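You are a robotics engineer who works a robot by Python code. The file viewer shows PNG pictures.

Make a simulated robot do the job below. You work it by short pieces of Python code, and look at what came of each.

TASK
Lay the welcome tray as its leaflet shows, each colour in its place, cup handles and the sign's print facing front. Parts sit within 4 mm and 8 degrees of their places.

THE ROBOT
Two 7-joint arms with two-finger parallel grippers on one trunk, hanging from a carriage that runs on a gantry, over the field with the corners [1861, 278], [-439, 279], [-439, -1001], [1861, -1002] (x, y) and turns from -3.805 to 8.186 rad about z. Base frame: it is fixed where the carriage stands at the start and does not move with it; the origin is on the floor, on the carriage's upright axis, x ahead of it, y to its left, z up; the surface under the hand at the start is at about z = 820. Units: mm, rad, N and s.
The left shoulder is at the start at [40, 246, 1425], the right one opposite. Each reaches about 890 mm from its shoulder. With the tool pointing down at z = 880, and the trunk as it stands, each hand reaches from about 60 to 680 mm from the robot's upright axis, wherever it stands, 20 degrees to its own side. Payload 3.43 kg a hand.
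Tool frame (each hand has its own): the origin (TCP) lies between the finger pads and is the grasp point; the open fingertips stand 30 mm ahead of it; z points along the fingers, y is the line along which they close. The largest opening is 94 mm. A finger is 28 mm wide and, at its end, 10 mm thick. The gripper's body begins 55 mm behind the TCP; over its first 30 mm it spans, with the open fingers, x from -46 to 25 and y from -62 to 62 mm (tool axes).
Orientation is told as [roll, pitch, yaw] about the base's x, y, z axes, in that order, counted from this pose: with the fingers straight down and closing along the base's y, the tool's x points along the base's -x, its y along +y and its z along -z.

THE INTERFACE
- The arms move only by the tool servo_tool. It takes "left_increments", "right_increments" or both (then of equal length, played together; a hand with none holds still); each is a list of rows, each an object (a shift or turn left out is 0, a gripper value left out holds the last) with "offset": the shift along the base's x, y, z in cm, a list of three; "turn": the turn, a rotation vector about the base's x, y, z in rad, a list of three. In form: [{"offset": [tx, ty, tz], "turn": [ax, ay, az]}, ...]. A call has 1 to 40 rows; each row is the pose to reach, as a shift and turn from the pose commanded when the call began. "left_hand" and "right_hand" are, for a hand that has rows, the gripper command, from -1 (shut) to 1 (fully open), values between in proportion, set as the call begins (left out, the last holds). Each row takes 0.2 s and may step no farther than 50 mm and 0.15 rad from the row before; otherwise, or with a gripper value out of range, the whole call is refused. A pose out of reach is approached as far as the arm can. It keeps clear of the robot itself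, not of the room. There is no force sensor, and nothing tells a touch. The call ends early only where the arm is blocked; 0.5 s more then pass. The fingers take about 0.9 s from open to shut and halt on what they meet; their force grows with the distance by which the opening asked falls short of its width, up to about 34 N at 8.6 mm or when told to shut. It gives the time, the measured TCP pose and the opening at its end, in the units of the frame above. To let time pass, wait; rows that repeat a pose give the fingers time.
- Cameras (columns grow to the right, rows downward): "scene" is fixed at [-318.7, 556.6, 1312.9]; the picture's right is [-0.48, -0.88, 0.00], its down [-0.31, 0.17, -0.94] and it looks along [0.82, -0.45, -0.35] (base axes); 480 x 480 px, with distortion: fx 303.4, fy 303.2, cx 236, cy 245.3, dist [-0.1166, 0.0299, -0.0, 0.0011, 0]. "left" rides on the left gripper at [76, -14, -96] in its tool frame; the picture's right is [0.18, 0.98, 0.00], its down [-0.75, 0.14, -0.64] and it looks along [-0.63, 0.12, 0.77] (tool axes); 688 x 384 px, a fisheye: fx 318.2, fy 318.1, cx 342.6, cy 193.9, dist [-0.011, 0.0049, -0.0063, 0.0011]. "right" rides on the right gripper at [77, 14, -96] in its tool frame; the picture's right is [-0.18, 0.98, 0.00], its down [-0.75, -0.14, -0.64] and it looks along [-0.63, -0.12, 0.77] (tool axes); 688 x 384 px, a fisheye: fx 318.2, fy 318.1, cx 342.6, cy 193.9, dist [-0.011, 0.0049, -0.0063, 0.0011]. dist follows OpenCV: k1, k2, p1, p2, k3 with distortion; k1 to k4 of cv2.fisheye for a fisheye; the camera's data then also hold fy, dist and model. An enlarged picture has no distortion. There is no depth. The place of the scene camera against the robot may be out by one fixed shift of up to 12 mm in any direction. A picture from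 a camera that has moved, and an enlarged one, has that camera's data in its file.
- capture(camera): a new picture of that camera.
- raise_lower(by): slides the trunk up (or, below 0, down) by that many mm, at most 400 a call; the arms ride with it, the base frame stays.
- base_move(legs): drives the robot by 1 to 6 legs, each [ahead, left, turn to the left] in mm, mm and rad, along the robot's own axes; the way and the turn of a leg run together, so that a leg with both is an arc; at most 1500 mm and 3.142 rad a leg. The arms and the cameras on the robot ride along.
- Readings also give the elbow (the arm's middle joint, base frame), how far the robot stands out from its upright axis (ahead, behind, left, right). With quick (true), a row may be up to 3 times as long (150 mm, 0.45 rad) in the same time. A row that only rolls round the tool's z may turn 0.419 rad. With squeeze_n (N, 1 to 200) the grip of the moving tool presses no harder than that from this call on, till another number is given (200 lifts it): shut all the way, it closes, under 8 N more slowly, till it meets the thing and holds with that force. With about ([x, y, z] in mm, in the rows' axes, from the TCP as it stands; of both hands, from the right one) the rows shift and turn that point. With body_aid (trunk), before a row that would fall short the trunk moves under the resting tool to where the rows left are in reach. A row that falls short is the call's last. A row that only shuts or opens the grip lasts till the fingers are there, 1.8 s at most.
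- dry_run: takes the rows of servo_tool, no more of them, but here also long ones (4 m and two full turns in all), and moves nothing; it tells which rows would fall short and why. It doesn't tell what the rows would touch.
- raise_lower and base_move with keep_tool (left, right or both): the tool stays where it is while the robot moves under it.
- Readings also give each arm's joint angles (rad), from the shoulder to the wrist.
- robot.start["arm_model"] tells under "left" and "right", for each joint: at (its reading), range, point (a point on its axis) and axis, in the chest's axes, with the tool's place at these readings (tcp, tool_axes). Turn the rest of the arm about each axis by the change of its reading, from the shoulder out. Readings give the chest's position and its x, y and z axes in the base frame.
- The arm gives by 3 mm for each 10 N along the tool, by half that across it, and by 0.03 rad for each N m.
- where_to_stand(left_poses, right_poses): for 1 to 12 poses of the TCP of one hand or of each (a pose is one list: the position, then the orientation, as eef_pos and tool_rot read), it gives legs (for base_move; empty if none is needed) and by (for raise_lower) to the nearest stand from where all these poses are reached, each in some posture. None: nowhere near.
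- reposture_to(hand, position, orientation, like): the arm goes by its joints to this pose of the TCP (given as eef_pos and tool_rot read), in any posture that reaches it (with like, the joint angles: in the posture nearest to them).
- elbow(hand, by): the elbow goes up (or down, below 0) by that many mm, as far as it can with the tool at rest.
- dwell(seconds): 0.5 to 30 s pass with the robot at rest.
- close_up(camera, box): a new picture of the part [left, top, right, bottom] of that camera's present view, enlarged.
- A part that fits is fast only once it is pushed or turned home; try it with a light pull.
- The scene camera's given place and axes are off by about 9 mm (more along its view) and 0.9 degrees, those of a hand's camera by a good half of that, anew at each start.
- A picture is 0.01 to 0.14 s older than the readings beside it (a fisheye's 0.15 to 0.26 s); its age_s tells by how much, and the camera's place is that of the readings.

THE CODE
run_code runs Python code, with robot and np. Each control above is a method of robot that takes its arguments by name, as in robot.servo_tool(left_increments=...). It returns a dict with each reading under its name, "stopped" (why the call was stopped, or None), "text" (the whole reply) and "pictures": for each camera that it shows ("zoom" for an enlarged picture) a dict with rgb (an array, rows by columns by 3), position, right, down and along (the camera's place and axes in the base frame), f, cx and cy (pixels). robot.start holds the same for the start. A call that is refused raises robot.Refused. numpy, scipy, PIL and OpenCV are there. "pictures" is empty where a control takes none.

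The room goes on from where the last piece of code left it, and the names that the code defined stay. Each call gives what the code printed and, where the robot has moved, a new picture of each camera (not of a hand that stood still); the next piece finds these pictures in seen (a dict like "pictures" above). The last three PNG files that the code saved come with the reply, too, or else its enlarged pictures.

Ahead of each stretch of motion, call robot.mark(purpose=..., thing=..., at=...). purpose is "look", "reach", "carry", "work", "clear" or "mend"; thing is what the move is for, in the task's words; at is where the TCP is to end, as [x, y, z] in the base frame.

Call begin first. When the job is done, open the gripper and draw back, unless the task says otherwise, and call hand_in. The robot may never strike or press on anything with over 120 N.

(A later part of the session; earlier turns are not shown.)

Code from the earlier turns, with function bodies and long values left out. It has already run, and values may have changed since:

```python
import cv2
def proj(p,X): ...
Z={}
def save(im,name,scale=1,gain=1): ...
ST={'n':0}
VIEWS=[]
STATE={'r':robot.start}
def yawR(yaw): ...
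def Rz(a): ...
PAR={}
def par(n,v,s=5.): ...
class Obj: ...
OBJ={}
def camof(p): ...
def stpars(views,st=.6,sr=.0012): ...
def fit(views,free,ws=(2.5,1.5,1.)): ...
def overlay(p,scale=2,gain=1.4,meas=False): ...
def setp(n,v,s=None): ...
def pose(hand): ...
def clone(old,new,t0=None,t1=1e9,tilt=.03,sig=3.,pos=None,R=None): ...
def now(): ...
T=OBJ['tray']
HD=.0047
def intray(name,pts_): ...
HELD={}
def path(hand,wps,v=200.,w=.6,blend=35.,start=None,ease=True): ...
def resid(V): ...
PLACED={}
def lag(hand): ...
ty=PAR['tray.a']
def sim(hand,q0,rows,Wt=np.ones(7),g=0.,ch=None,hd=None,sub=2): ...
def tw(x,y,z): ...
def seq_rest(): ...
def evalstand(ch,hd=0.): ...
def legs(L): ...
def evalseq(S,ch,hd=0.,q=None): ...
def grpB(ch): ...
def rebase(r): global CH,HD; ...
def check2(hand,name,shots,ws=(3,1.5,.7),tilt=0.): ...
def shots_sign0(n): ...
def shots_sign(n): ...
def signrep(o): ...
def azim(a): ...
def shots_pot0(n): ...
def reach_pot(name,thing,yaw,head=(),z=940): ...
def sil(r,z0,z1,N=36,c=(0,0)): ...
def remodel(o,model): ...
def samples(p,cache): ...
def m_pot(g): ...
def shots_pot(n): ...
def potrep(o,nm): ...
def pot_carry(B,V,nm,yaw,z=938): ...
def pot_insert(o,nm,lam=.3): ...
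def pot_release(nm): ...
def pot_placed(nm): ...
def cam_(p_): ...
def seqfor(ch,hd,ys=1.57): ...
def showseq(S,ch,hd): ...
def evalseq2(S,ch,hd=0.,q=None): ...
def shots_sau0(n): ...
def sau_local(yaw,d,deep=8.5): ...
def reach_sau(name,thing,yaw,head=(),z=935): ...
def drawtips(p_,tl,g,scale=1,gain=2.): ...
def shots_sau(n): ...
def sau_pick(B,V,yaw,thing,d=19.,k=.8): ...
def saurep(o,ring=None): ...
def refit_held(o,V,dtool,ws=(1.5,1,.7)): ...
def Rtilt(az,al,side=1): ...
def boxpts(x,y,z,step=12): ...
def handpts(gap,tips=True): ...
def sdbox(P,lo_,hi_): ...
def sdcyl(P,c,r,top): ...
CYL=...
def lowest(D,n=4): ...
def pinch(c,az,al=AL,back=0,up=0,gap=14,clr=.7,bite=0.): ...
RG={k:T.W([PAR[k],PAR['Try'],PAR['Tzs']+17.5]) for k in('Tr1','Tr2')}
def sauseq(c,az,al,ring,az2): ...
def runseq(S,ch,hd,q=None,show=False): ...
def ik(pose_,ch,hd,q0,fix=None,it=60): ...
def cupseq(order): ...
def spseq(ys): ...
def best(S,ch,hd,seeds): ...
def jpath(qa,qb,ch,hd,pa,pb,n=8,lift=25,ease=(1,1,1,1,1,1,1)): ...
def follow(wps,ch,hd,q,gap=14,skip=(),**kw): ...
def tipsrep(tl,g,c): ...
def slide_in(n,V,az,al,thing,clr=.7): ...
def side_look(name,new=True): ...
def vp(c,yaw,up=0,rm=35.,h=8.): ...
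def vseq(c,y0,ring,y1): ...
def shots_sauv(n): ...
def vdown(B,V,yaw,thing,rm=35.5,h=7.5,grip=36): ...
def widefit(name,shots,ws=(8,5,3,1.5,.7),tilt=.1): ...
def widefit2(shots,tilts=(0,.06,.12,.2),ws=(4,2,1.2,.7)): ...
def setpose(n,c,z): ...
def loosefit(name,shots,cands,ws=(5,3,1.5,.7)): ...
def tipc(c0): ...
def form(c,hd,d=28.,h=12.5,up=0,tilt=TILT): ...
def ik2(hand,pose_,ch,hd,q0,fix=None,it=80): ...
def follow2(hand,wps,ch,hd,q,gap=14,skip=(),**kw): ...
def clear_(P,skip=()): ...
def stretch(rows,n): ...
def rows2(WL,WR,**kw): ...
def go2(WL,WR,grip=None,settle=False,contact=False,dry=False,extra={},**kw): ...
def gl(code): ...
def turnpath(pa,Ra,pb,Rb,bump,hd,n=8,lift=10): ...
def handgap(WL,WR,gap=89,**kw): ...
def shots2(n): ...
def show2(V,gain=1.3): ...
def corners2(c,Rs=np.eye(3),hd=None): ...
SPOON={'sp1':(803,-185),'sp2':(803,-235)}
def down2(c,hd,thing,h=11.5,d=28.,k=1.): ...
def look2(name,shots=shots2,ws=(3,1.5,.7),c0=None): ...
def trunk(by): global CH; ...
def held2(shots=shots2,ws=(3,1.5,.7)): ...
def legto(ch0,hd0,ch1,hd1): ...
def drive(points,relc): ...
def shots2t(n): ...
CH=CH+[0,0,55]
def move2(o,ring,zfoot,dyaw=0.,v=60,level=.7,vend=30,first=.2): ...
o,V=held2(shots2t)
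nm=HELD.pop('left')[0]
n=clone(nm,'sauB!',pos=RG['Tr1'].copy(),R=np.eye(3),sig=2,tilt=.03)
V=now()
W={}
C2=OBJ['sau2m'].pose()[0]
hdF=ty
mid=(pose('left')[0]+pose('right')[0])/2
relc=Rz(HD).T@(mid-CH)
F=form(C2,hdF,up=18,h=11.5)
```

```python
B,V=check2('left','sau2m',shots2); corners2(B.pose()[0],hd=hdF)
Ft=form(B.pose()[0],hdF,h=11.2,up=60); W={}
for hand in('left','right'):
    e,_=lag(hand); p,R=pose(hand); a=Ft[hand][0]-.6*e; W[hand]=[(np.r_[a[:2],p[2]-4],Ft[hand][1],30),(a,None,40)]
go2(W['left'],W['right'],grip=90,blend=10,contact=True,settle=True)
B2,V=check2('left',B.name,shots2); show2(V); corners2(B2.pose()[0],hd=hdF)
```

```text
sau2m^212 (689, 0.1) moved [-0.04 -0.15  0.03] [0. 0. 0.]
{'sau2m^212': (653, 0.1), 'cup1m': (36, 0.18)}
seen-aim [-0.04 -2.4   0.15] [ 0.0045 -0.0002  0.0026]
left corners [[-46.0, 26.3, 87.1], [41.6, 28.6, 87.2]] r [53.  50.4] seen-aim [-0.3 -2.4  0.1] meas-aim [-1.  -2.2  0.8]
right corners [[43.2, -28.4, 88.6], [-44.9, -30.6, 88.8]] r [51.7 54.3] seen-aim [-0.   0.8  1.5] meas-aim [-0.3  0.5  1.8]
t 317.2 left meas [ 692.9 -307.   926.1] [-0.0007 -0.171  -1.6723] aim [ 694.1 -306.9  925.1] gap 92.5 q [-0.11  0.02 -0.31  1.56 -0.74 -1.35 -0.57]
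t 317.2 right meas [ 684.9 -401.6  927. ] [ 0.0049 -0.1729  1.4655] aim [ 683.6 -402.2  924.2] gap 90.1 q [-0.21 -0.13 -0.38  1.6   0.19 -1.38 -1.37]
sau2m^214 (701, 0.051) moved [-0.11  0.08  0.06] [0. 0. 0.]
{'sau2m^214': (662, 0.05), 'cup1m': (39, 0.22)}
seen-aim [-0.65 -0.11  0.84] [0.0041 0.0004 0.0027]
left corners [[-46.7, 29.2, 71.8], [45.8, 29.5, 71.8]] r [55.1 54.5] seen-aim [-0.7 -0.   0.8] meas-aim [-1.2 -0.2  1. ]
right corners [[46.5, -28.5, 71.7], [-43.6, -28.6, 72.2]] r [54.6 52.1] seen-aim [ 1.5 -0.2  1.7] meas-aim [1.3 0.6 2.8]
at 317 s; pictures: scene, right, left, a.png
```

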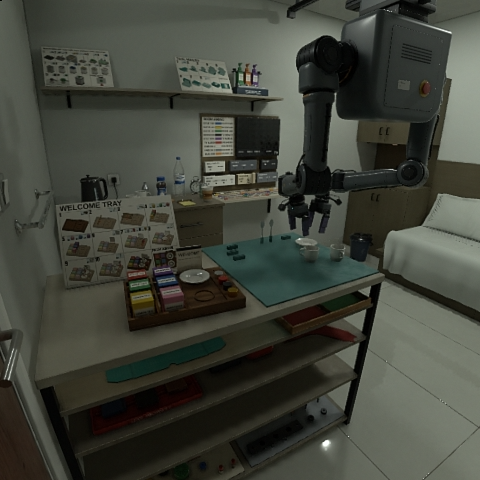

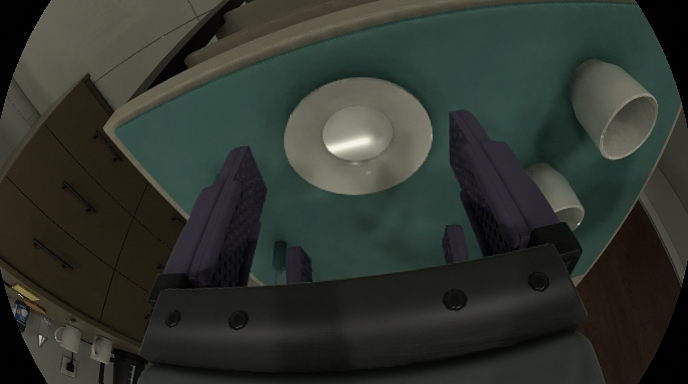

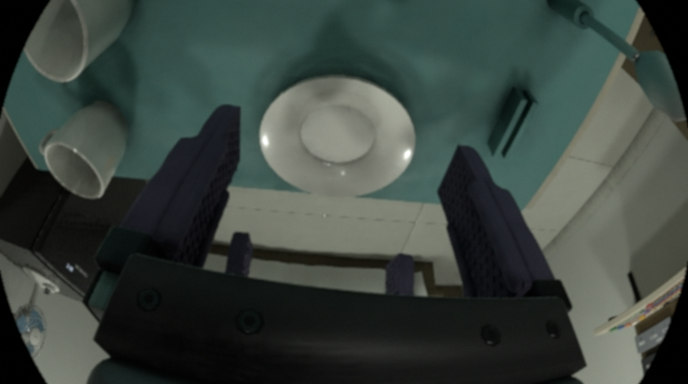

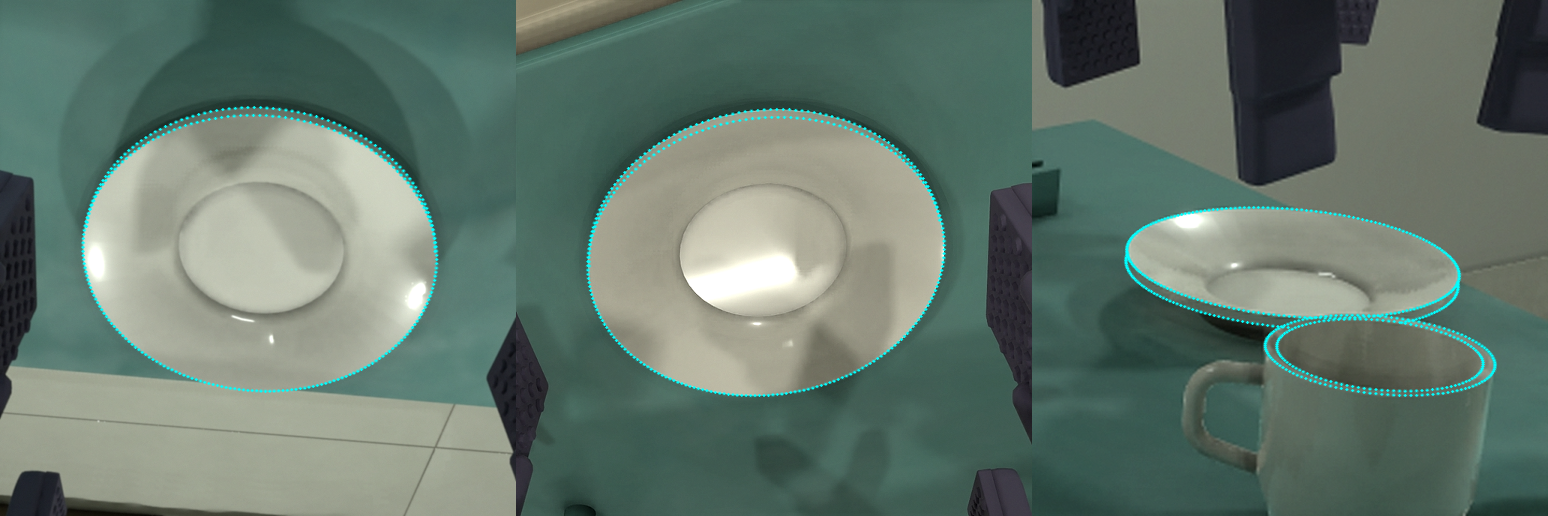

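```python
trunk(-60.8)
B3,V=check2('left',B2.name,shots2); corners2(B3.pose()[0],hd=hdF)
assert np.linalg.norm(B3.pose()[0]-B2.pose()[0])<1.5
go2([],[],grip='shut',extra=dict(squeeze_n=9),contact=True,settle=True)
o,V=look2(B3.name); saurep(o); corners2(*o.pose(),hd=hdF)
```

```text
None chest z 1464.3 [-697.0, 84.0]
t 319.0 left meas [ 693.7 -308.5  865.6] [-0.001  -0.1716 -1.6717] aim [ 694.1 -306.9  864.3] gap 92.5 q [-0.11  0.02 -0.31  1.56 -0.74 -1.35 -0.57]
t 319.0 right meas [ 684.5 -401.   866.2] [ 0.0033 -0.1722  1.4659] aim [ 683.6 -402.2  863.4] gap 90.1 q [-0.21 -0.13 -0.39  1.6   0.2  -1.38 -1.37]
sau2m^216 (681, 0.052) moved [ 0.28 -0.39 -0.15] [0. 0. 0.]
{'sau2m^216': (644, 0.05), 'cup1m': (37, 0.22)}
seen-aim [ 0.3  -0.59  0.45] [0.0027 0.0007 0.0042]
left corners [[-46.1, 29.0, 10.8], [46.4, 29.4, 10.8]] r [54.4 55. ] seen-aim [ 0.2 -0.6  0.4] meas-aim [-0.4 -1.6  1.3]
right corners [[46.0, -27.6, 11.4], [-44.1, -27.8, 11.6]] r [53.6 52.1] seen-aim [1.3 0.4 2. ] meas-aim [0.9 1.1 2.8]
t 321.4 left meas [ 693.6 -306.6  864.5] [ 0.0001 -0.1634 -1.6676] aim [ 694.1 -306.9  864.3] gap 75.7 q [-0.11  0.03 -0.32  1.56 -0.73 -1.35 -0.57]
t 321.4 right meas [ 684.5 -403.   865.7] [ 0.0073 -0.1655  1.4655] aim [ 683.6 -402.2  863.4] gap 76.2 q [-0.21 -0.12 -0.39  1.6   0.2  -1.39 -1.37]
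(556, 0.048)
{'sau2m^216~218': (516, 0.04), 'cup1m': (40, 0.18)}
sau2m^216~218 rim centre [ 689.6 -354.9  844. ] tilt [-0.     0.002] foot in tray [ 256.4  -638.95  -28.11] 
left corners [[-38.3, 29.9, 10.3], [37.3, 30.6, 10.3]] r [48.6 48.3] seen-aim [ 0.4  0.6 -0.2] meas-aim [-0.4  0.3  0.2]
right corners [[38.6, -29.5, 10.5], [-37.6, -29.6, 11.1]] r [48.6 47.9] seen-aim [ 1.6 -0.9  1.2] meas-aim [ 1.  -0.8  2.3]
at 321 s; pictures: scene, right, left, a.png
```

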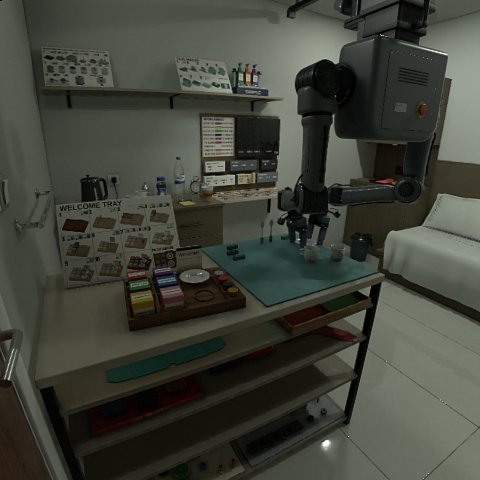

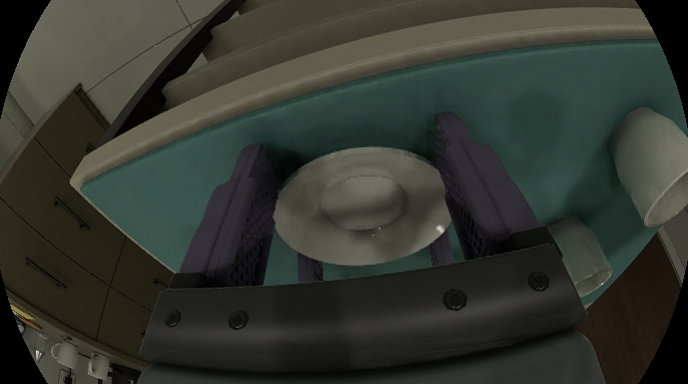

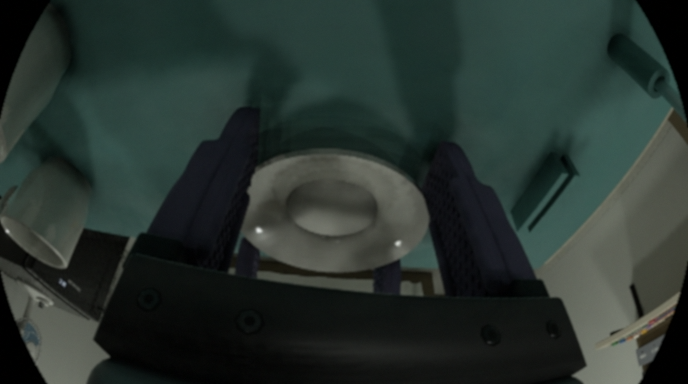

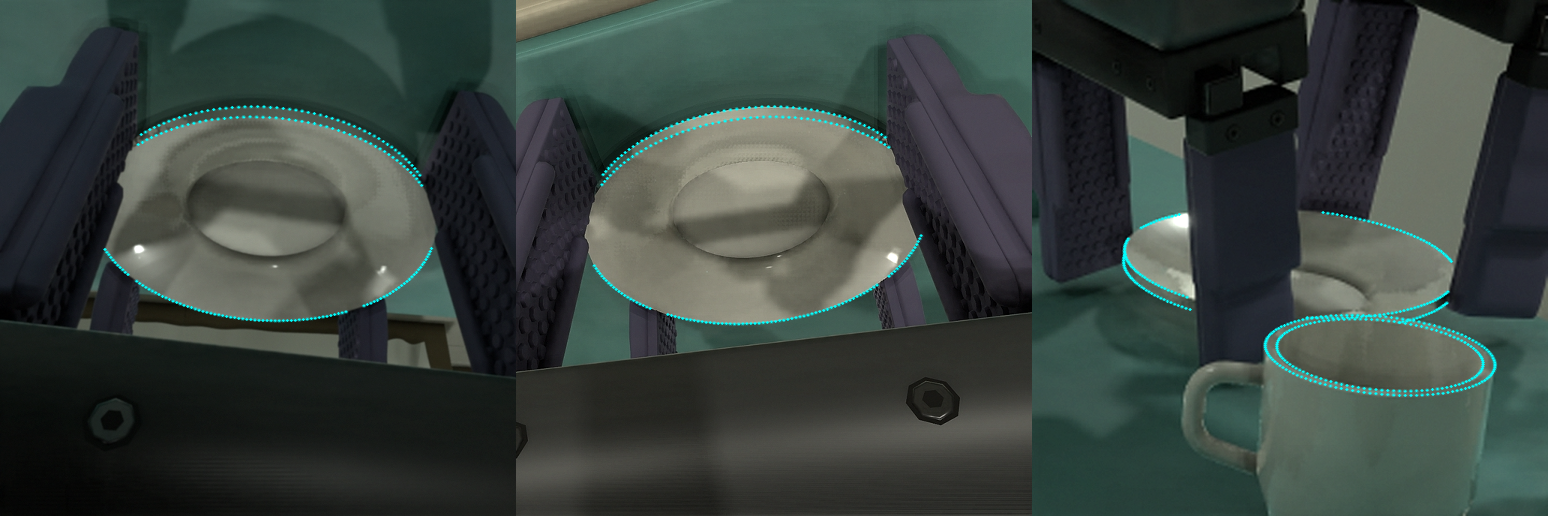

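```python
robot.mark(purpose='carry',thing='second saucer',at=list(map(float,form(RG['Tr2'],ty)['left'][0])))
relc=Rz(HD).T@(o.pose()[0]-CH)
trunk(70)
o,V=held2(); saurep(o); corners2(*o.pose(),hd=hdF)
assert o.pose()[0][2]>910 and np.abs(o.pose()[1][:2,2]).max()<.04
CYL.pop('sau2')
drive([(T.W([PAR['Tr2']+3,PAR['Try'],0]),HD)],relc)
o,V=held2(shots2t); saurep(o,'Tr2'); corners2(*o.pose(),hd=ty)
```

```text
None chest z 1532.9 [-767.0, 14.0]
t 323.4 left meas [ 693.6 -305.5  933.9] [-0.0028 -0.1689 -1.6692] aim [ 694.1 -306.9  934.3] gap 74.7 q [-0.11  0.02 -0.3   1.56 -0.73 -1.35 -0.58]
t 323.4 right meas [ 685.2 -402.9  935.3] [ 0.0088 -0.1705  1.4662] aim [ 683.6 -402.2  933.4] gap 75.7 q [-0.21 -0.13 -0.38  1.6   0.17 -1.38 -1.35]
(527, 0.046)
{'sau2m^216~220': (527, 0.05)}
sau2m^216~220 rim centre [ 689.5 -354.4  913.9] tilt [-0.001 -0.018] foot in tray [ 256.24 -638.09   41.72] 
left corners [[-37.6, 30.0, 9.9], [37.1, 30.6, 9.8]] r [48.1 48.1] seen-aim [ 0.7  1.4 -0.3] meas-aim [-0.5  1.4 -0.3]
right corners [[38.3, -30.3, 11.0], [-37.4, -30.4, 11.6]] r [48.8 48.2] seen-aim [ 1.4 -1.2  0.8] meas-aim [ 1.6 -0.7  1.9]
[[-283.959  593.925    0.   ]] end [ 112.  266. 1534.]
None
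chest [ 107.7  253.4 1534.2] -0.05593118712540046
t 327.6 left meas [443.6 293.7 934.1] [-0.0025 -0.168  -1.6615] aim [443.6 293.7 934.1] gap 74.7 q [-0.11  0.02 -0.3   1.56 -0.73 -1.35 -0.58]
t 327.6 right meas [434.9 195.9 934.3] [ 0.0082 -0.1694  1.4718] aim [434.9 195.9 934.3] gap 75.7 q [-0.21 -0.12 -0.38  1.6   0.17 -1.38 -1.35]
(6152, 0.125)
{'sau2m^216~222': (854, 0.06), 'sauB!': (145, 0.15), 'tray': (2826, 0.16), 'blue!': (561, 0.15), 'pink!': (548, 0.12), 'sh1!': (52, 0.08), 'black!': (23, 0.3), 'sign!': (136, 0.16), 'ypot!': (15, 0.32), 'long4': (401, 0.09), 'purple!': (304, 0.11), 'sh2!': (143, 0.19), 'green!': (86, 0.1), 'yellow2!': (58, 0.18)}
sau2m^216~222 rim centre [439.8 245.  913.9] tilt [-0.001 -0.016] foot in tray [-55.23 -68.34  41.73] (np.float64(-56.06), np.float64(-57.87), np.float64(-6.14))
left corners [[-37.8, 29.7, 10.0], [36.9, 30.8, 9.9]] r [48.1 48. ] seen-aim [ 1.4  0.7 -0.5] meas-aim [ 0.3  0.5 -0.4]
right corners [[38.4, -29.9, 10.7], [-37.3, -30.4, 11.3]] r [48.6 48.2] seen-aim [ 2.1 -1.6  0.4] meas-aim [ 1.5 -1.9  0.6]
at 328 s; pictures: scene, right, left, a.png
```

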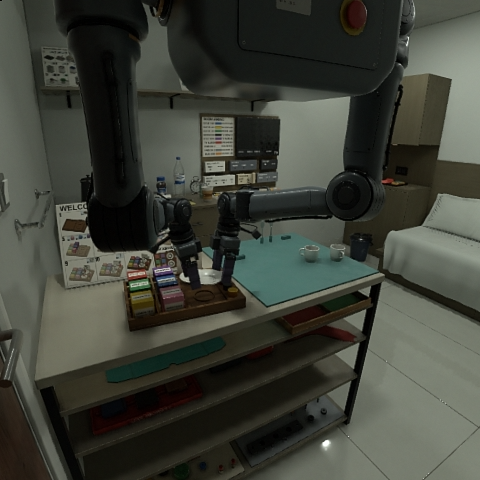

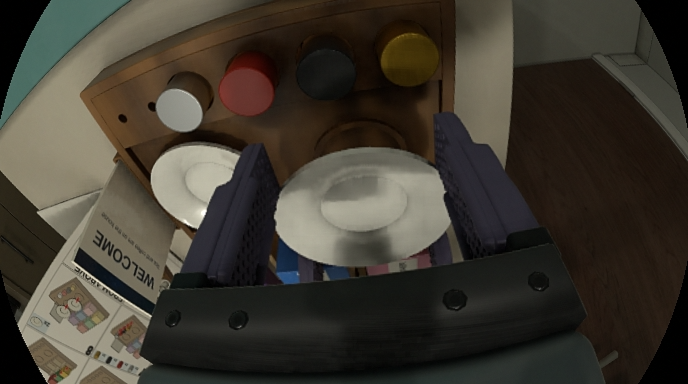

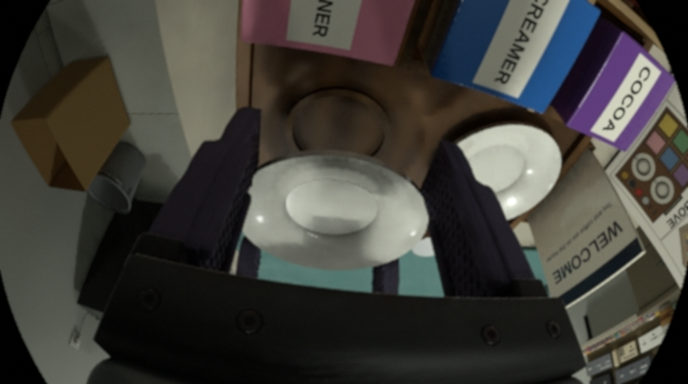

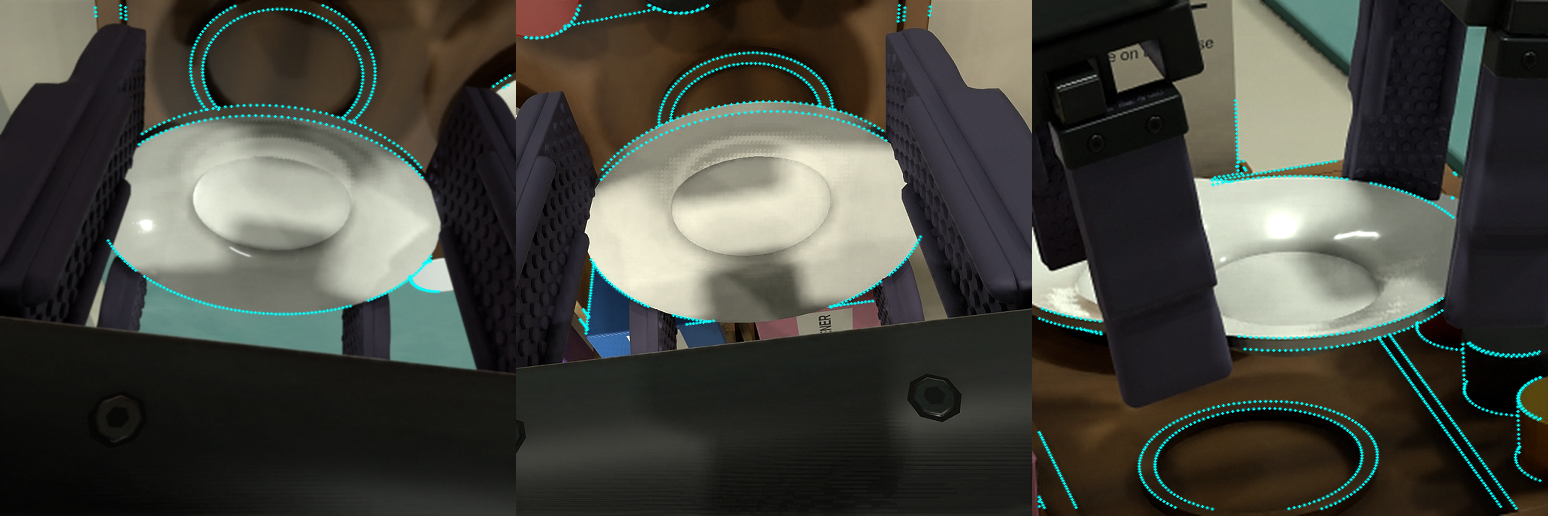

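```python
W=move2(o,'Tr2',1.5,dyaw=-.008,v=45,vend=45,level=.5)
for hand,m in(('left',1),('right',-1)):
    e,_=lag(hand); P=W[hand][1][0]+e-[0,0,5.3]+(handpts(STATE['r'][hand+'_finger_gap']+12)*[1,m,1])@W[hand][0][1].T; D=clear_(P); print(hand,lowest(D,7)); assert D['boxes']>3 and D['pots']>3 and D['sauB']>3
go2(W['left'],W['right'],blend=15,contact=True,settle=True)
o,V=held2(shots2t); saurep(o,'Tr2'); corners2(*o.pose(),hd=ty)
```

```text
left [('div', 1.5), ('wall', 1.6), ('trayF', 2.8), ('boxes', 5.4), ('floor', 7.7), ('sauB', 16.1), ('ring2', 21.5)]
right [('trayR', 2.2), ('trayF', 3.1), ('pots', 4.5), ('floor', 8.3), ('sauB', 14.6), ('ring2', 21.8), ('mat', 30.0)]
t 330.1 left meas [444.6 305.1 893.4] [ 0.0007 -0.1681 -1.6753] aim [444.  303.7 894.1] gap 74.4 q [-0.07  0.09 -0.38  1.43 -0.65 -1.21 -0.61]
t 330.1 right meas [434.6 207.4 895.7] [ 0.0075 -0.1673  1.4615] aim [433.3 208.4 893.7] gap 75.6 q [-0.18 -0.15 -0.37  1.44  0.16 -1.27 -1.33]
(5262, 0.12)
{'black!': (21, 0.56), 'blue!': (593, 0.12), 'pink!': (739, 0.09), 'rpot!': (10, 0.21), 'sau2m^216~224': (889, 0.07), 'sh2!': (136, 0.13), 'silver!': (8, 0.27), 'tray': (1859, 0.22), 'ypot!': (11, 0.53), 'sauB!': (206, 0.14), 'long4': (332, 0.1), 'purple!': (257, 0.09), 'sh1!': (7, 0.17), 'sign!': (62, 0.11), 'green!': (56, 0.18), 'yellow2!': (76, 0.18)}
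sau2m^216~224 rim centre [439.8 256.2 873.8] tilt [-0.002  0.012] foot in tray [-56.34 -57.71   1.62] (np.float64(-56.06), np.float64(-57.87), np.float64(-6.14))
left corners [[-37.2, 30.6, 9.8], [37.2, 30.7, 9.7]] r [48.1 48.3] seen-aim [ 1.4  1.6 -1.2] meas-aim [ 0.6  1.4 -0.7]
right corners [[38.1, -30.4, 10.5], [-37.5, -30.2, 11.4]] r [48.7 48.2] seen-aim [ 1.7 -1.1  1.1] meas-aim [ 1.3 -1.   2. ]
at 330 s; pictures: scene, right, left, a.png
```

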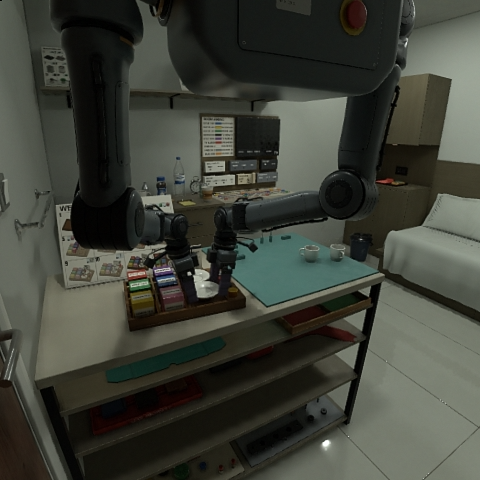

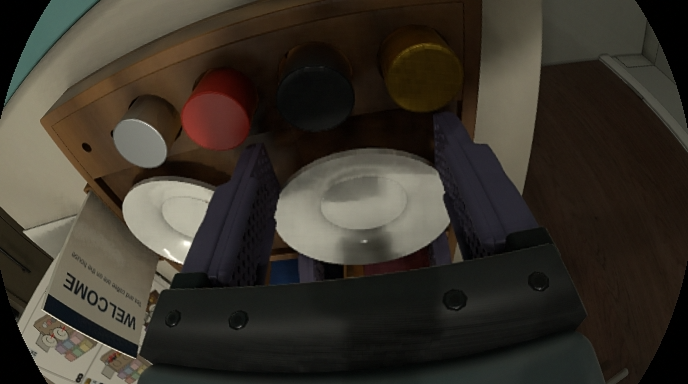

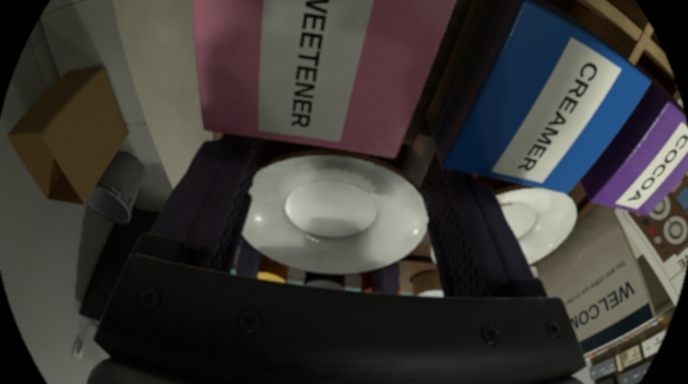

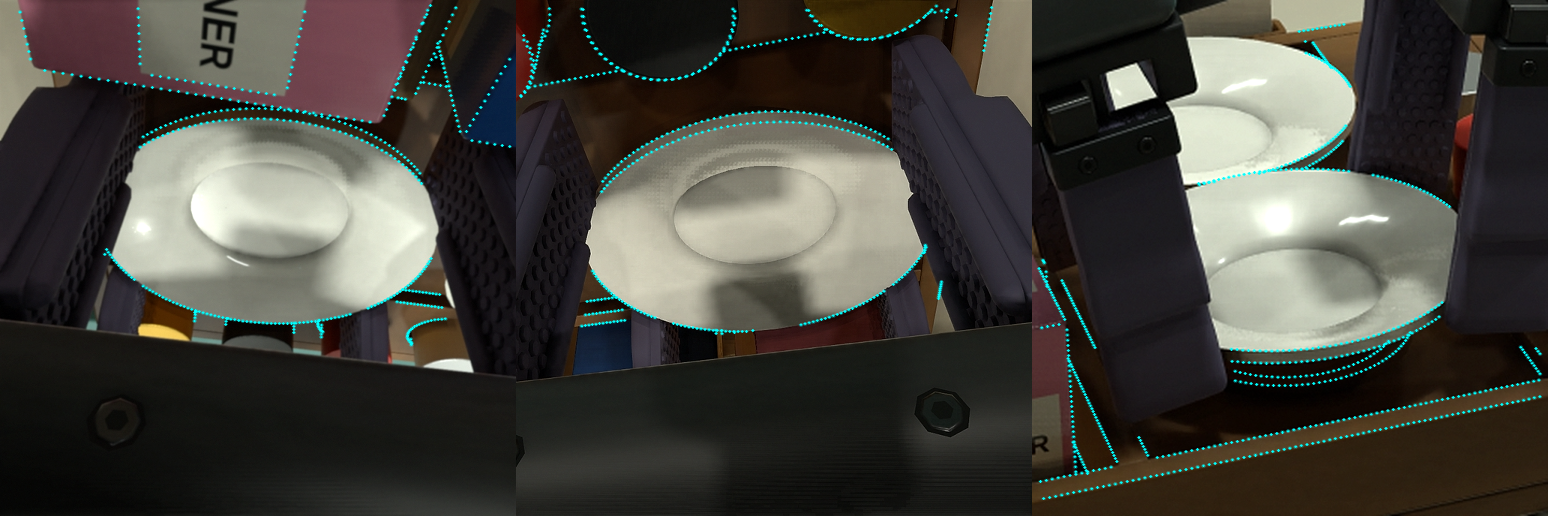

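```python
trunk(-5.4)
o,V=held2(shots2t); saurep(o,'Tr2'); corners2(*o.pose(),hd=ty)
ft=intray(o.name,[[0,0,-17.5]])[0]; assert ft[2]<-3 and np.hypot(ft[0]-PAR['Tr2'],ft[1]-PAR['Try'])<1.1
robot.mark(purpose='clear',thing='second saucer',at=list(map(float,pose('left')[0]+[0,0,50])))
go2([],[],grip=87,contact=True,settle=True)
nm=HELD.pop('left')[0]
n=clone(nm,'sauF!',pos=RG['Tr2'].copy(),R=np.eye(3),sig=2,tilt=.03); setp(n.name+'.a',0,1e-4); shots2t(n); V=now(); print(fit(V,stpars(V)+n.pp,ws=(2,1.2,.7))); resid(V); show2(V)
saurep(n,'Tr2'); corners2(*n.pose(),hd=ty); PLACED['sauF']=n
```

```text
None chest z 1528.7 [-761.0, 20.0]
t 331.2 left meas [445.3 305.  887.6] [ 0.0002 -0.1676 -1.6741] aim [444.  303.7 888.7] gap 74.3 q [-0.07  0.09 -0.38  1.43 -0.65 -1.21 -0.61]
t 331.2 right meas [435.6 207.8 890. ] [ 0.008  -0.1668  1.4625] aim [433.3 208.4 888.3] gap 75.6 q [-0.18 -0.15 -0.37  1.44  0.16 -1.27 -1.34]
(5063, 0.119)
{'blue!': (584, 0.11), 'pink!': (763, 0.09), 'sau2m^216~226': (740, 0.06), 'sh2!': (149, 0.13), 'tray': (1789, 0.2), 'rpot!': (6, 0.16), 'sauB!': (254, 0.11), 'black!': (7, 0.56), 'long4': (326, 0.09), 'purple!': (244, 0.09), 'sh1!': (9, 0.25), 'sign!': (55, 0.13), 'ypot!': (6, 0.54), 'green!': (50, 0.18), 'yellow2!': (73, 0.18), 'silver!': (8, 0.32)}
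sau2m^216~226 rim centre [440.1 256.2 868.1] tilt [-0.002 -0.001] foot in tray [-56.09 -57.47  -4.03] (np.float64(-56.06), np.float64(-57.87), np.float64(-6.14))
left corners [[-37.2, 30.6, 9.9], [37.1, 30.7, 9.8]] r [48.2 48.2] seen-aim [ 1.6  1.7 -1. ] meas-aim [ 1.3  1.3 -1.1]
right corners [[38.1, -30.4, 10.5], [-37.5, -30.3, 11.4]] r [48.8 48.2] seen-aim [ 2.1 -1.1  0.4] meas-aim [ 2.2 -0.6  1.6]
t 332.6 left meas [445.5 302.8 887.7] [-0.0017 -0.1717 -1.6756] aim [444.  303.7 888.7] gap 87.0 q [-0.06  0.08 -0.38  1.43 -0.65 -1.21 -0.61]
t 332.6 right meas [436.1 209.6 890.6] [ 0.0054 -0.1741  1.4628] aim [433.3 208.4 888.3] gap 87.2 q [-0.18 -0.16 -0.36  1.44  0.16 -1.26 -1.35]
(5213, 0.129)
{'blue!': (589, 0.11), 'pink!': (743, 0.11), 'sauB!': (275, 0.12), 'sauF!': (844, 0.07), 'sh2!': (151, 0.13), 'tray': (1845, 0.22), 'rpot!': (24, 0.16), 'sh1!': (20, 0.09), 'black!': (10, 0.56), 'long4': (324, 0.11), 'purple!': (237, 0.08), 'sign!': (34, 0.14), 'ypot!': (6, 0.53), 'green!': (44, 0.22), 'yellow2!': (58, 0.21), 'silver!': (9, 0.3)}
sauF! rim centre [440.2 257.2 866.3] tilt [-0.     0.002] foot in tray [-56.09 -56.45  -5.81] (np.float64(-56.06), np.float64(-57.87), np.float64(-6.14))
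left corners [[-43.3, 27.2, 11.9], [43.7, 27.3, 11.8]] r [51.1 51.5] seen-aim [ 1.7 -0.7 -0.9] meas-aim [ 1.5 -0.9 -1. ]
right corners [[43.7, -29.2, 13.5], [-43.5, -29.1, 14.1]] r [52.6 52.3] seen-aim [2.1 0.9 1.4] meas-aim [2.7 1.2 2.3]
at 333 s; pictures: scene, right, left, a.png
```

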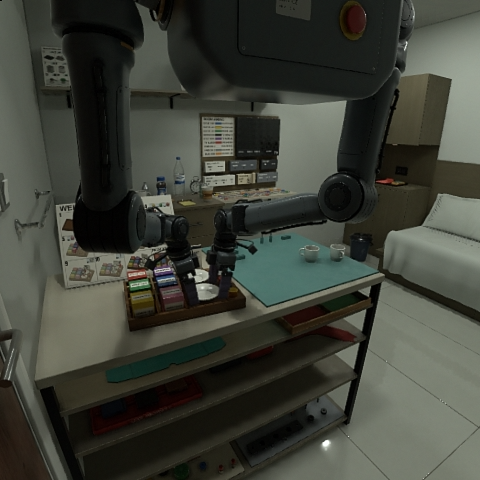

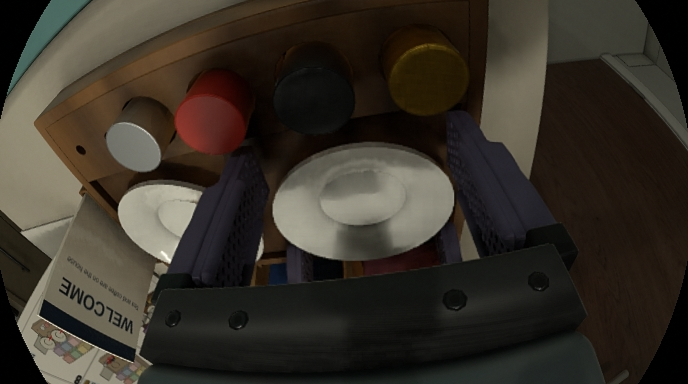

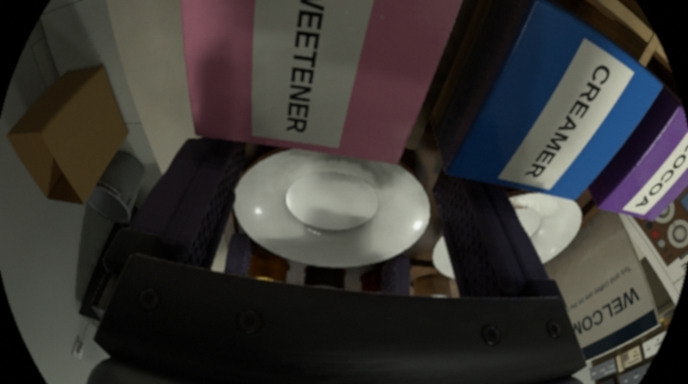

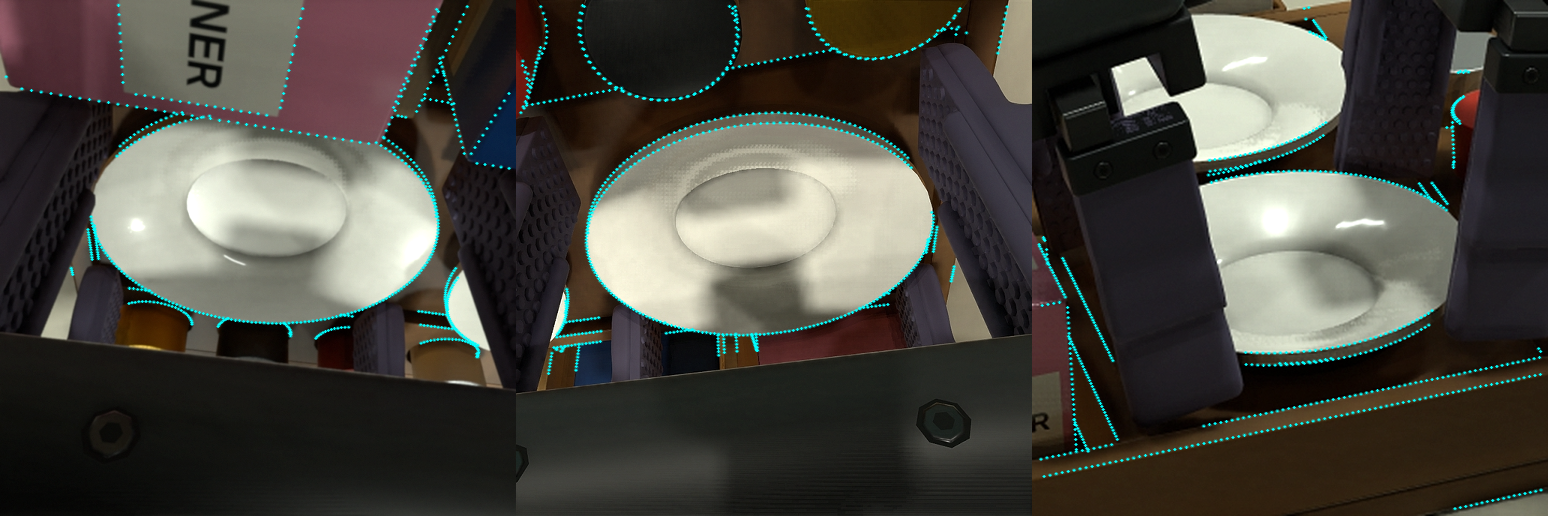

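```python
def plane_view(p_,O,ux,uy,xr,yr,ppm=7):
    c=camof(p_); xs=np.arange(xr[0],xr[1],1/ppm); ys=np.arange(yr[1],yr[0],-1/ppm); X,Y=np.meshgrid(xs,ys)
    uv=proj(c,(np.array(O)+X[...,None]*ux+Y[...,None]*uy).reshape(-1,3)).reshape(X.shape+(2,)).astype('float32')
    im=np.clip(cv2.remap(p_['rgb'],uv[...,0],uv[...,1],cv2.INTER_CUBIC)*1.8,0,255).astype('uint8')
    for x in range(int(np.ceil(xr[0]/10))*10,int(xr[1]),10):
        for y in range(int(np.ceil(yr[0]/10))*10,int(yr[1])+1,10): cv2.circle(im,(int((x-xr[0])*ppm),int((yr[1]-y)*ppm)),3 if x==0 and y==0 else 1,(255,255,0),-1)
    return im
c1=OBJ['cup1'].pose()[0]; c2=OBJ['cup2'].pose()[0]
save(np.hstack([plane_view(Z['S154cup1'],c1,np.array([np.cos(.8),np.sin(.8),0]),np.array([0,0,1.]),(-40,60),(-65,15)),plane_view(Z['L172cup1'],c1-[0,0,9],np.array([1.,0,0]),np.array([0,1.,0]),(-20,60),(-25,55))]),'a.png')
save(np.hstack([cv2.resize(Z['S154cup2']['rgb'],(600,600)),plane_view(Z['S154cup2'],c2-[0,0,9],np.array([1.,0,0]),np.array([0,1.,0]),(-70,30),(-50,50),6)]),'b.png',1,1.2)
```

```text
at 333 s; pictures: a.png, b.png
```

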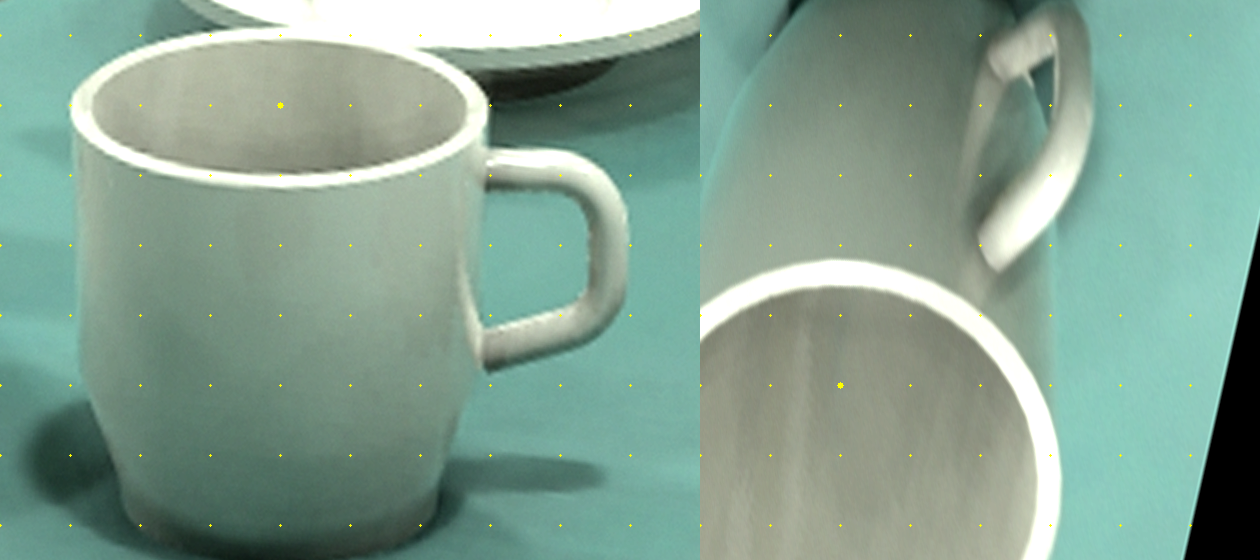

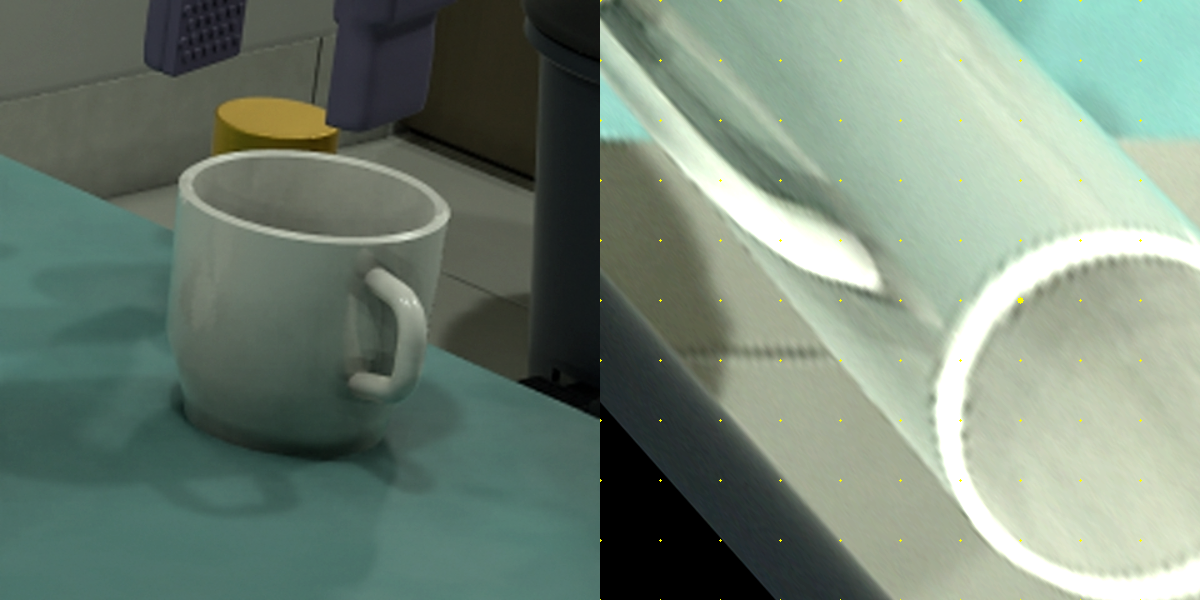

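```python
def tube(a,b,r,N=24):
    a=np.array(a,float); b=np.array(b,float); t=(b-a)/np.linalg.norm(b-a); u=np.array([0,1.,0]); u=u-t*(t@u); u/=np.linalg.norm(u); v=np.cross(t,u); out=[]
    for ang in 2*np.pi*np.arange(N)/N:
        nn=u*np.cos(ang)+v*np.sin(ang); out.append(('s',list(a+r*nn),list(b+r*nn),list(nn)+[np.sin(np.pi/N)]))
    return out
for k_,v in dict(Hr=2.9,Hz=-9.3,Hx=46.8,Cf=23.,Hz2=-35.,Hz3=-32.).items(): par(k_,v,.6)
def m_cup2(g):
    r=g('Hr'); E=[('c',[0,0,0],g('Cr')),('c',[0,0,0],g('Cri')),('c',[0,0,-g('Ch')],g('Cf'))]
    E+=tube([31.5,0,g('Hz')],[40,0,g('Hz')],r)+tube([g('Hx'),0,-16],[g('Hx'),0,-26],r)+tube([31.5,0,g('Hz2')],[41,0,g('Hz3')],r)
    return [('cyl',g('Cr')-1,-38,-.5),('cyl',25.5,-46,-38),('cyl',g('Cf')-.7,-g('Ch')+.3,-46)],E
for old,new,yaw in(('cup1','cupA',.76),('cup2','cupB',2.95)):
    c0=OBJ[old].pose()[0]; t0_=OBJ[old].t0; OBJ[old].t1=-1; n=Obj(new,m_cup2,c0,yaw,150,176,0,1.); setp(new+'.a',yaw,.2)
VV=[Z['S154cup1'],Z['S154cup2'],Z['L172cup1']]+[p_ for p_ in VIEWS if p_['st']==154 and p_['cam']=='left'][:3]
free=OBJ['cupA'].pp+OBJ['cupB'].pp+stpars([Z['L172cup1']])
print(fit(VV,free,ws=(5,3,2,1))); print(fit(VV,free+['Hr','Hz','Hx','Cf','Hz2','Hz3','Ch'],ws=(1.5,1,.7)))
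print({k_:round(float(PAR[k_]),2) for k_ in OBJ['cupA'].pp+OBJ['cupB'].pp+['Hr','Hz','Hx','Cf','Hz2','Hz3','Ch']})
save(np.hstack([overlay(VV[0],516/480,1.5)[:516,:516],overlay(VV[1],516/480,1.5)[:516,:516],overlay(VV[2],.75,1.5)[:516,:516]]),'a.png')
```

```text
(1399, 0.118)
(1380, 0.09)
{'cupA.x': 534.98, 'cupA.y': -249.41, 'cupA.z': 882.69, 'cupA.a': 0.82, 'cupB.x': 495.06, 'cupB.y': -353.51, 'cupB.z': 882.67, 'cupB.a': 2.85, 'Hr': 2.83, 'Hz': -8.71, 'Hx': 46.84, 'Cf': 22.36, 'Hz2': -34.12, 'Hz3': -31.41, 'Ch': 56.13}
at 333 s; pictures: a.png
```

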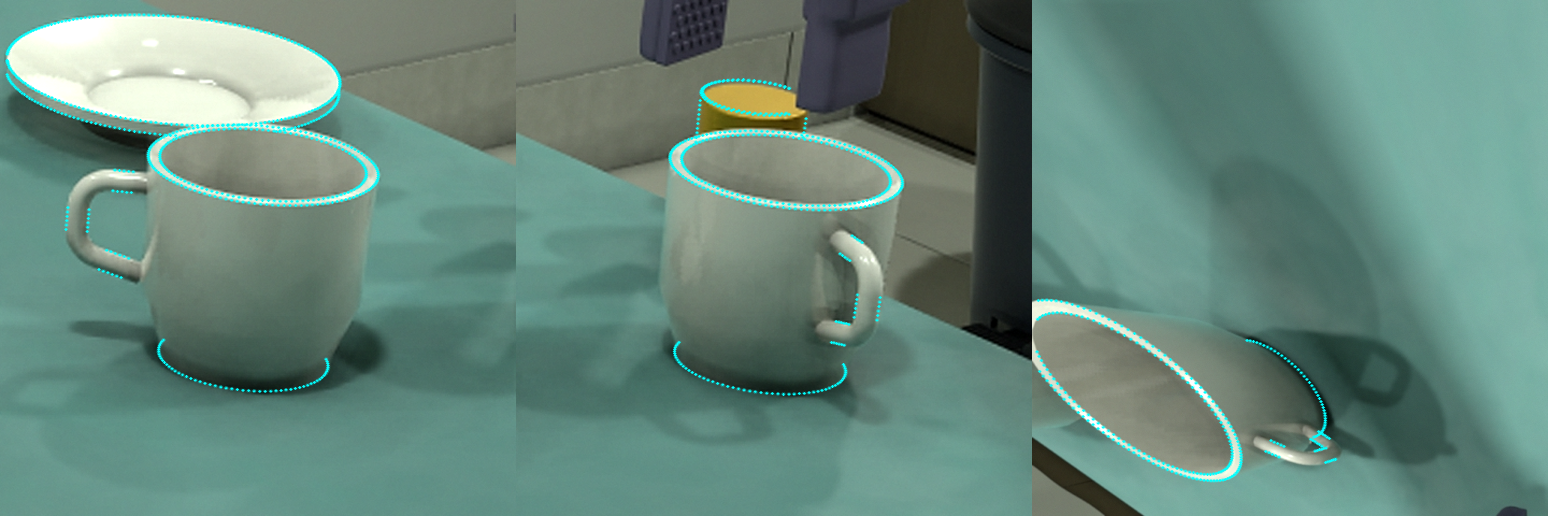

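```python
sh_=OBJ['cup2m'].pose()[0]-np.array([495.06,-353.51,882.67]); sh_[2]=0; print(sh_)
for nm_,old in(('cupA','cup1m'),('cupB','cup2m')):
    c0,R_=OBJ[nm_].pose(); OBJ[old].t1=ST['n']-1; a_=PAR[nm_+'.a']; n=Obj(nm_+'m',m_cup2,c0+sh_,a_,ST['n'],1e9,0,2.)
CA=OBJ['cupAm'].pose()[0]; CB=OBJ['cupBm'].pose()[0]; yA=PAR['cupAm.a']-np.pi; yB=PAR['cupBm.a']-np.pi
SB=PLACED['sauB'].pose()[0]; SF=PLACED['sauF'].pose()[0]; CYL['sauF']=(SF[:2],50,866.4); print(CA,CB,yA,yB)
qL=np.array(STATE['r']['left_joint angles']); p,R=pose('left'); q1=sim('left',qL,path('left',[(p+[0,0,60],None)]))[-1,:7]; print(np.round(q1,2))
def cupseq2(zc=950): return legs([(CA,SB,893,922,zc,yA,ty),(CB,SF,893,922,zc,yB,ty)])
res=[]
for cx in (200,250,300):
  for cy in (-300,-360,-420,-480):
    for hd in (HD,.08,-.2):
        ch=np.array([cx,cy,CH[2]]); w_,out,q=runseq(cupseq2(),ch,hd,q1); res.append((w_,cx,cy,round(hd,2),out,np.round(q,2)))
for r_ in sorted(res,key=lambda r:-r[0])[:12]: print(r_)
```

```text
[ 2.61721605 -2.54133057  0.        ]
[ 537.59880348 -251.94667798  882.69301344] [ 497.67931368 -356.04883712  882.66984566] -2.3227332005567916 -0.28827570008945136
[-0.14 -0.03 -0.22  1.63 -0.82 -1.42 -0.59]
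(0.19, 200, -420, 0.08, [], array([ 0.08,  0.38,  0.98,  1.06, -0.77, -1.37, -0.44]))
(0.17, 200, -360, 0.08, [], array([ 0.03,  0.19,  1.  ,  1.31, -0.75, -1.46, -0.44]))
(0.14, 250, -420, 0.08, ['9:j2 0.14'], array([-0.  ,  0.37,  1.07,  1.11, -0.95, -1.35, -0.35]))
(0.12, 200, -420, -0.06, ['9:j2 0.12'], array([-0.02,  0.39,  1.19,  1.08, -0.88, -1.36, -0.4 ]))
(0.11, 250, -360, 0.08, ['9:j2 0.11'], array([-0.02,  0.16,  1.12,  1.36, -0.93, -1.46, -0.39]))
(0.1, 200, -360, -0.06, ['9:j2 0.10'], array([-0.03,  0.18,  1.22,  1.33, -0.87, -1.46, -0.41]))
(0.09, 250, -300, 0.08, ['9:j2 0.09'], array([-0.07, -0.01,  1.1 ,  1.56, -0.87, -1.5 , -0.42]))
(0.09, 300, -300, -0.06, ['6:j2 0.09', '9:j5 0.09', '11:j5 0.09'], array([-0.48,  0.24,  1.  ,  1.54, -1.38, -1.03,  0.37]))
(0.09, 300, -360, 0.08, ['9:j5 0.09'], array([-0.14,  0.24,  1.13,  1.34, -1.29, -1.33, -0.04]))
(0.08, 200, -300, -0.06, ['7:j2 0.14', '9:j2 0.08'], array([-0.05,  0.01,  1.19,  1.53, -0.81, -1.5 , -0.43]))
(0.08, 200, -300, 0.08, ['6:j2 0.10', '7:j2 0.08', '8:j2 0.09'], array([-0.03,  0.04,  0.96,  1.5 , -0.7 , -1.5 , -0.44]))
(0.08, 300, -300, 0.08, ['6:j2 0.15', '9:j2 0.08'], array([-0.12,  0.03,  1.2 ,  1.55, -1.27, -1.44, -0.12]))
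at 333 s; pictures: none, as the robot has not moved
```

```python
def spseq(ys,zc=968): return legs([(np.array(a),T.W([PAR[k],PAR['Thy'],0]),920,922,zc,ys,ty+ys) for a,k in((SPOON['sp1'],'Ts1'),(SPOON['sp2'],'Ts2'))])
res=[]
for cx in (230,270,310,350):
  for cy in (-300,-360,-420):
    for hd in (HD,.08,.2):
        ch=np.array([cx,cy,CH[2]]); w_,out,q=runseq(cupseq2(),ch,hd,q1)
        if w_<.02: continue
        a=runseq(spseq(-1.57),ch,hd,q); b=runseq(spseq(1.57),ch,hd,q); res.append((w_,a[0],b[0],cx,cy,round(hd,2),a[1][:3],b[1][:3]))
for r_ in sorted(res,key=lambda r:-min(r[0],max(r[1],r[2])))[:14]: print(r_)
```

```text
(0.1, 0.03, 0.08, 230, -420, -0.06, ['3:j5 0.09', '5:j5 0.14', '6:j5 0.07'], ['0:j2 0.14', '1:j2 0.13', '2:j2 0.14'])
(0.04, -1.0, 0.1, 270, -360, -0.06, ['0:j5 0.03', '3:j1 -1.00', '5:j5 0.04'], ['0:j2 0.13', '1:j2 0.13', '2:j2 0.13'])
(0.03, -1.0, 0.16, 270, -420, -0.06, ['0:j5 0.01', '3:j5 0.02', '5:j5 0.13'], [])
(0.12, 0.01, 0.03, 270, -420, 0.08, ['3:j5 0.07', '5:j5 0.12', '6:j5 0.05'], ['0:j2 0.09', '1:j2 0.07', '2:j2 0.09'])
(0.03, -1.0, 0.1, 310, -420, 0.08, ['0:j5 0.00', '3:j5 0.01', '5:j5 0.13'], ['0:j5 0.10', '6:j2 0.12', '7:j2 0.15'])
(0.02, -1.0, 0.06, 310, -360, 0.08, ['0:j1 -1.00', '3:j1 -1.00', '5:j5 0.05'], ['0:j5 0.09', '1:j2 0.11', '2:j2 0.10'])
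(0.02, -1.0, 0.03, 350, -420, 0.2, ['0:j1 -1.00', '3:j5 0.00', '5:j5 0.14'], ['0:j5 0.03', '2:j2 0.14', '6:j2 0.11'])
(0.07, -1.0, 0.01, 230, -360, -0.06, ['3:j5 0.01', '5:j5 0.03', '6:j5 0.00'], ['0:j2 0.08', '1:j2 0.06', '2:j2 0.08'])
(0.04, -1.0, 0.01, 270, -300, -0.06, ['0:j5 0.13', '3:j1 -1.00', '5:j1 -1.00'], ['0:j2 0.08', '1:j2 0.06', '2:j2 0.07'])
(0.09, 0.0, 0.0, 310, -420, 0.2, ['3:j5 0.05', '5:j5 0.11', '6:j5 0.03'], ['0:j2 0.06', '1:j2 0.05', '2:j2 0.06'])
(0.06, -1.0, 0.0, 350, -360, 0.2, ['0:j1 -1.00', '3:j1 -1.00', '5:j5 0.08'], ['0:j5 0.00', '1:j2 0.11', '2:j2 0.09'])
(0.1, -1.0, -0.04, 310, -300, 0.08, ['0:j5 0.08', '3:j1 -1.00', '5:j1 -1.00'], ['0:j2 0.04', '1:j2 0.02', '2:j2 0.04'])
(0.03, -1.0, -0.05, 350, -300, 0.2, ['0:j5 0.01', '1:j2 0.14', '2:j2 0.12'], ['0:j2 0.03', '1:j2 0.01', '2:j2 0.03'])
(0.1, -1.0, -0.06, 270, -360, 0.08, ['3:j1 -1.00', '5:j5 0.01', '6:j1 -1.00'], ['0:j2 0.03', '1:j2 0.00', '2:j2 0.03'])
at 333 s; pictures: none, as the robot has not moved
```

```python
W={}
for hand,s in(('left',1),('right',-1)):
    p,R=pose(hand); W[hand]=[(p+Rz(ty)@[0,1.5*s,12],None,40),(p+Rz(ty)@[0,1.5*s,62],None,90)]
p,R=pose('right'); park=p+Rz(HD)@[0,-230,150]
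WR=W['right']+[(park,yawR(HD+.9),200)]
rows,s,D=follow2('right',WR,CH,HD,np.array(STATE['r']['right_joint angles']),gap=88,blend=15); print(np.round(s[-1],2),'minj2 %.2f'%s[:,1].min(),lowest(D,4))
a=path('left',W['left'],blend=15); b=path('right',WR,blend=15); print(len(a),len(b))
WL=[W['left'][0],W['left'][1],(W['left'][1][0]+[0,0,3],None,3/((len(b)-len(a))*.2))]
print(handgap(WL,WR,88,blend=15)); go2(WL,WR,dry=True,blend=15)
```

```text
[-0.29  0.12 -0.12  2.05  0.41 -1.76 -1.16  0.  ] minj2 -0.16 [('sauF', 2.4), ('pots', 7.2), ('trayR', 8.4), ('trayF', 8.9)]
7 13
[ 25.  27.  27.  27.  29.  52.  82. 113. 144. 175. 208. 227. 236.]
13 every row is in reach
at 333 s; pictures: scene
```

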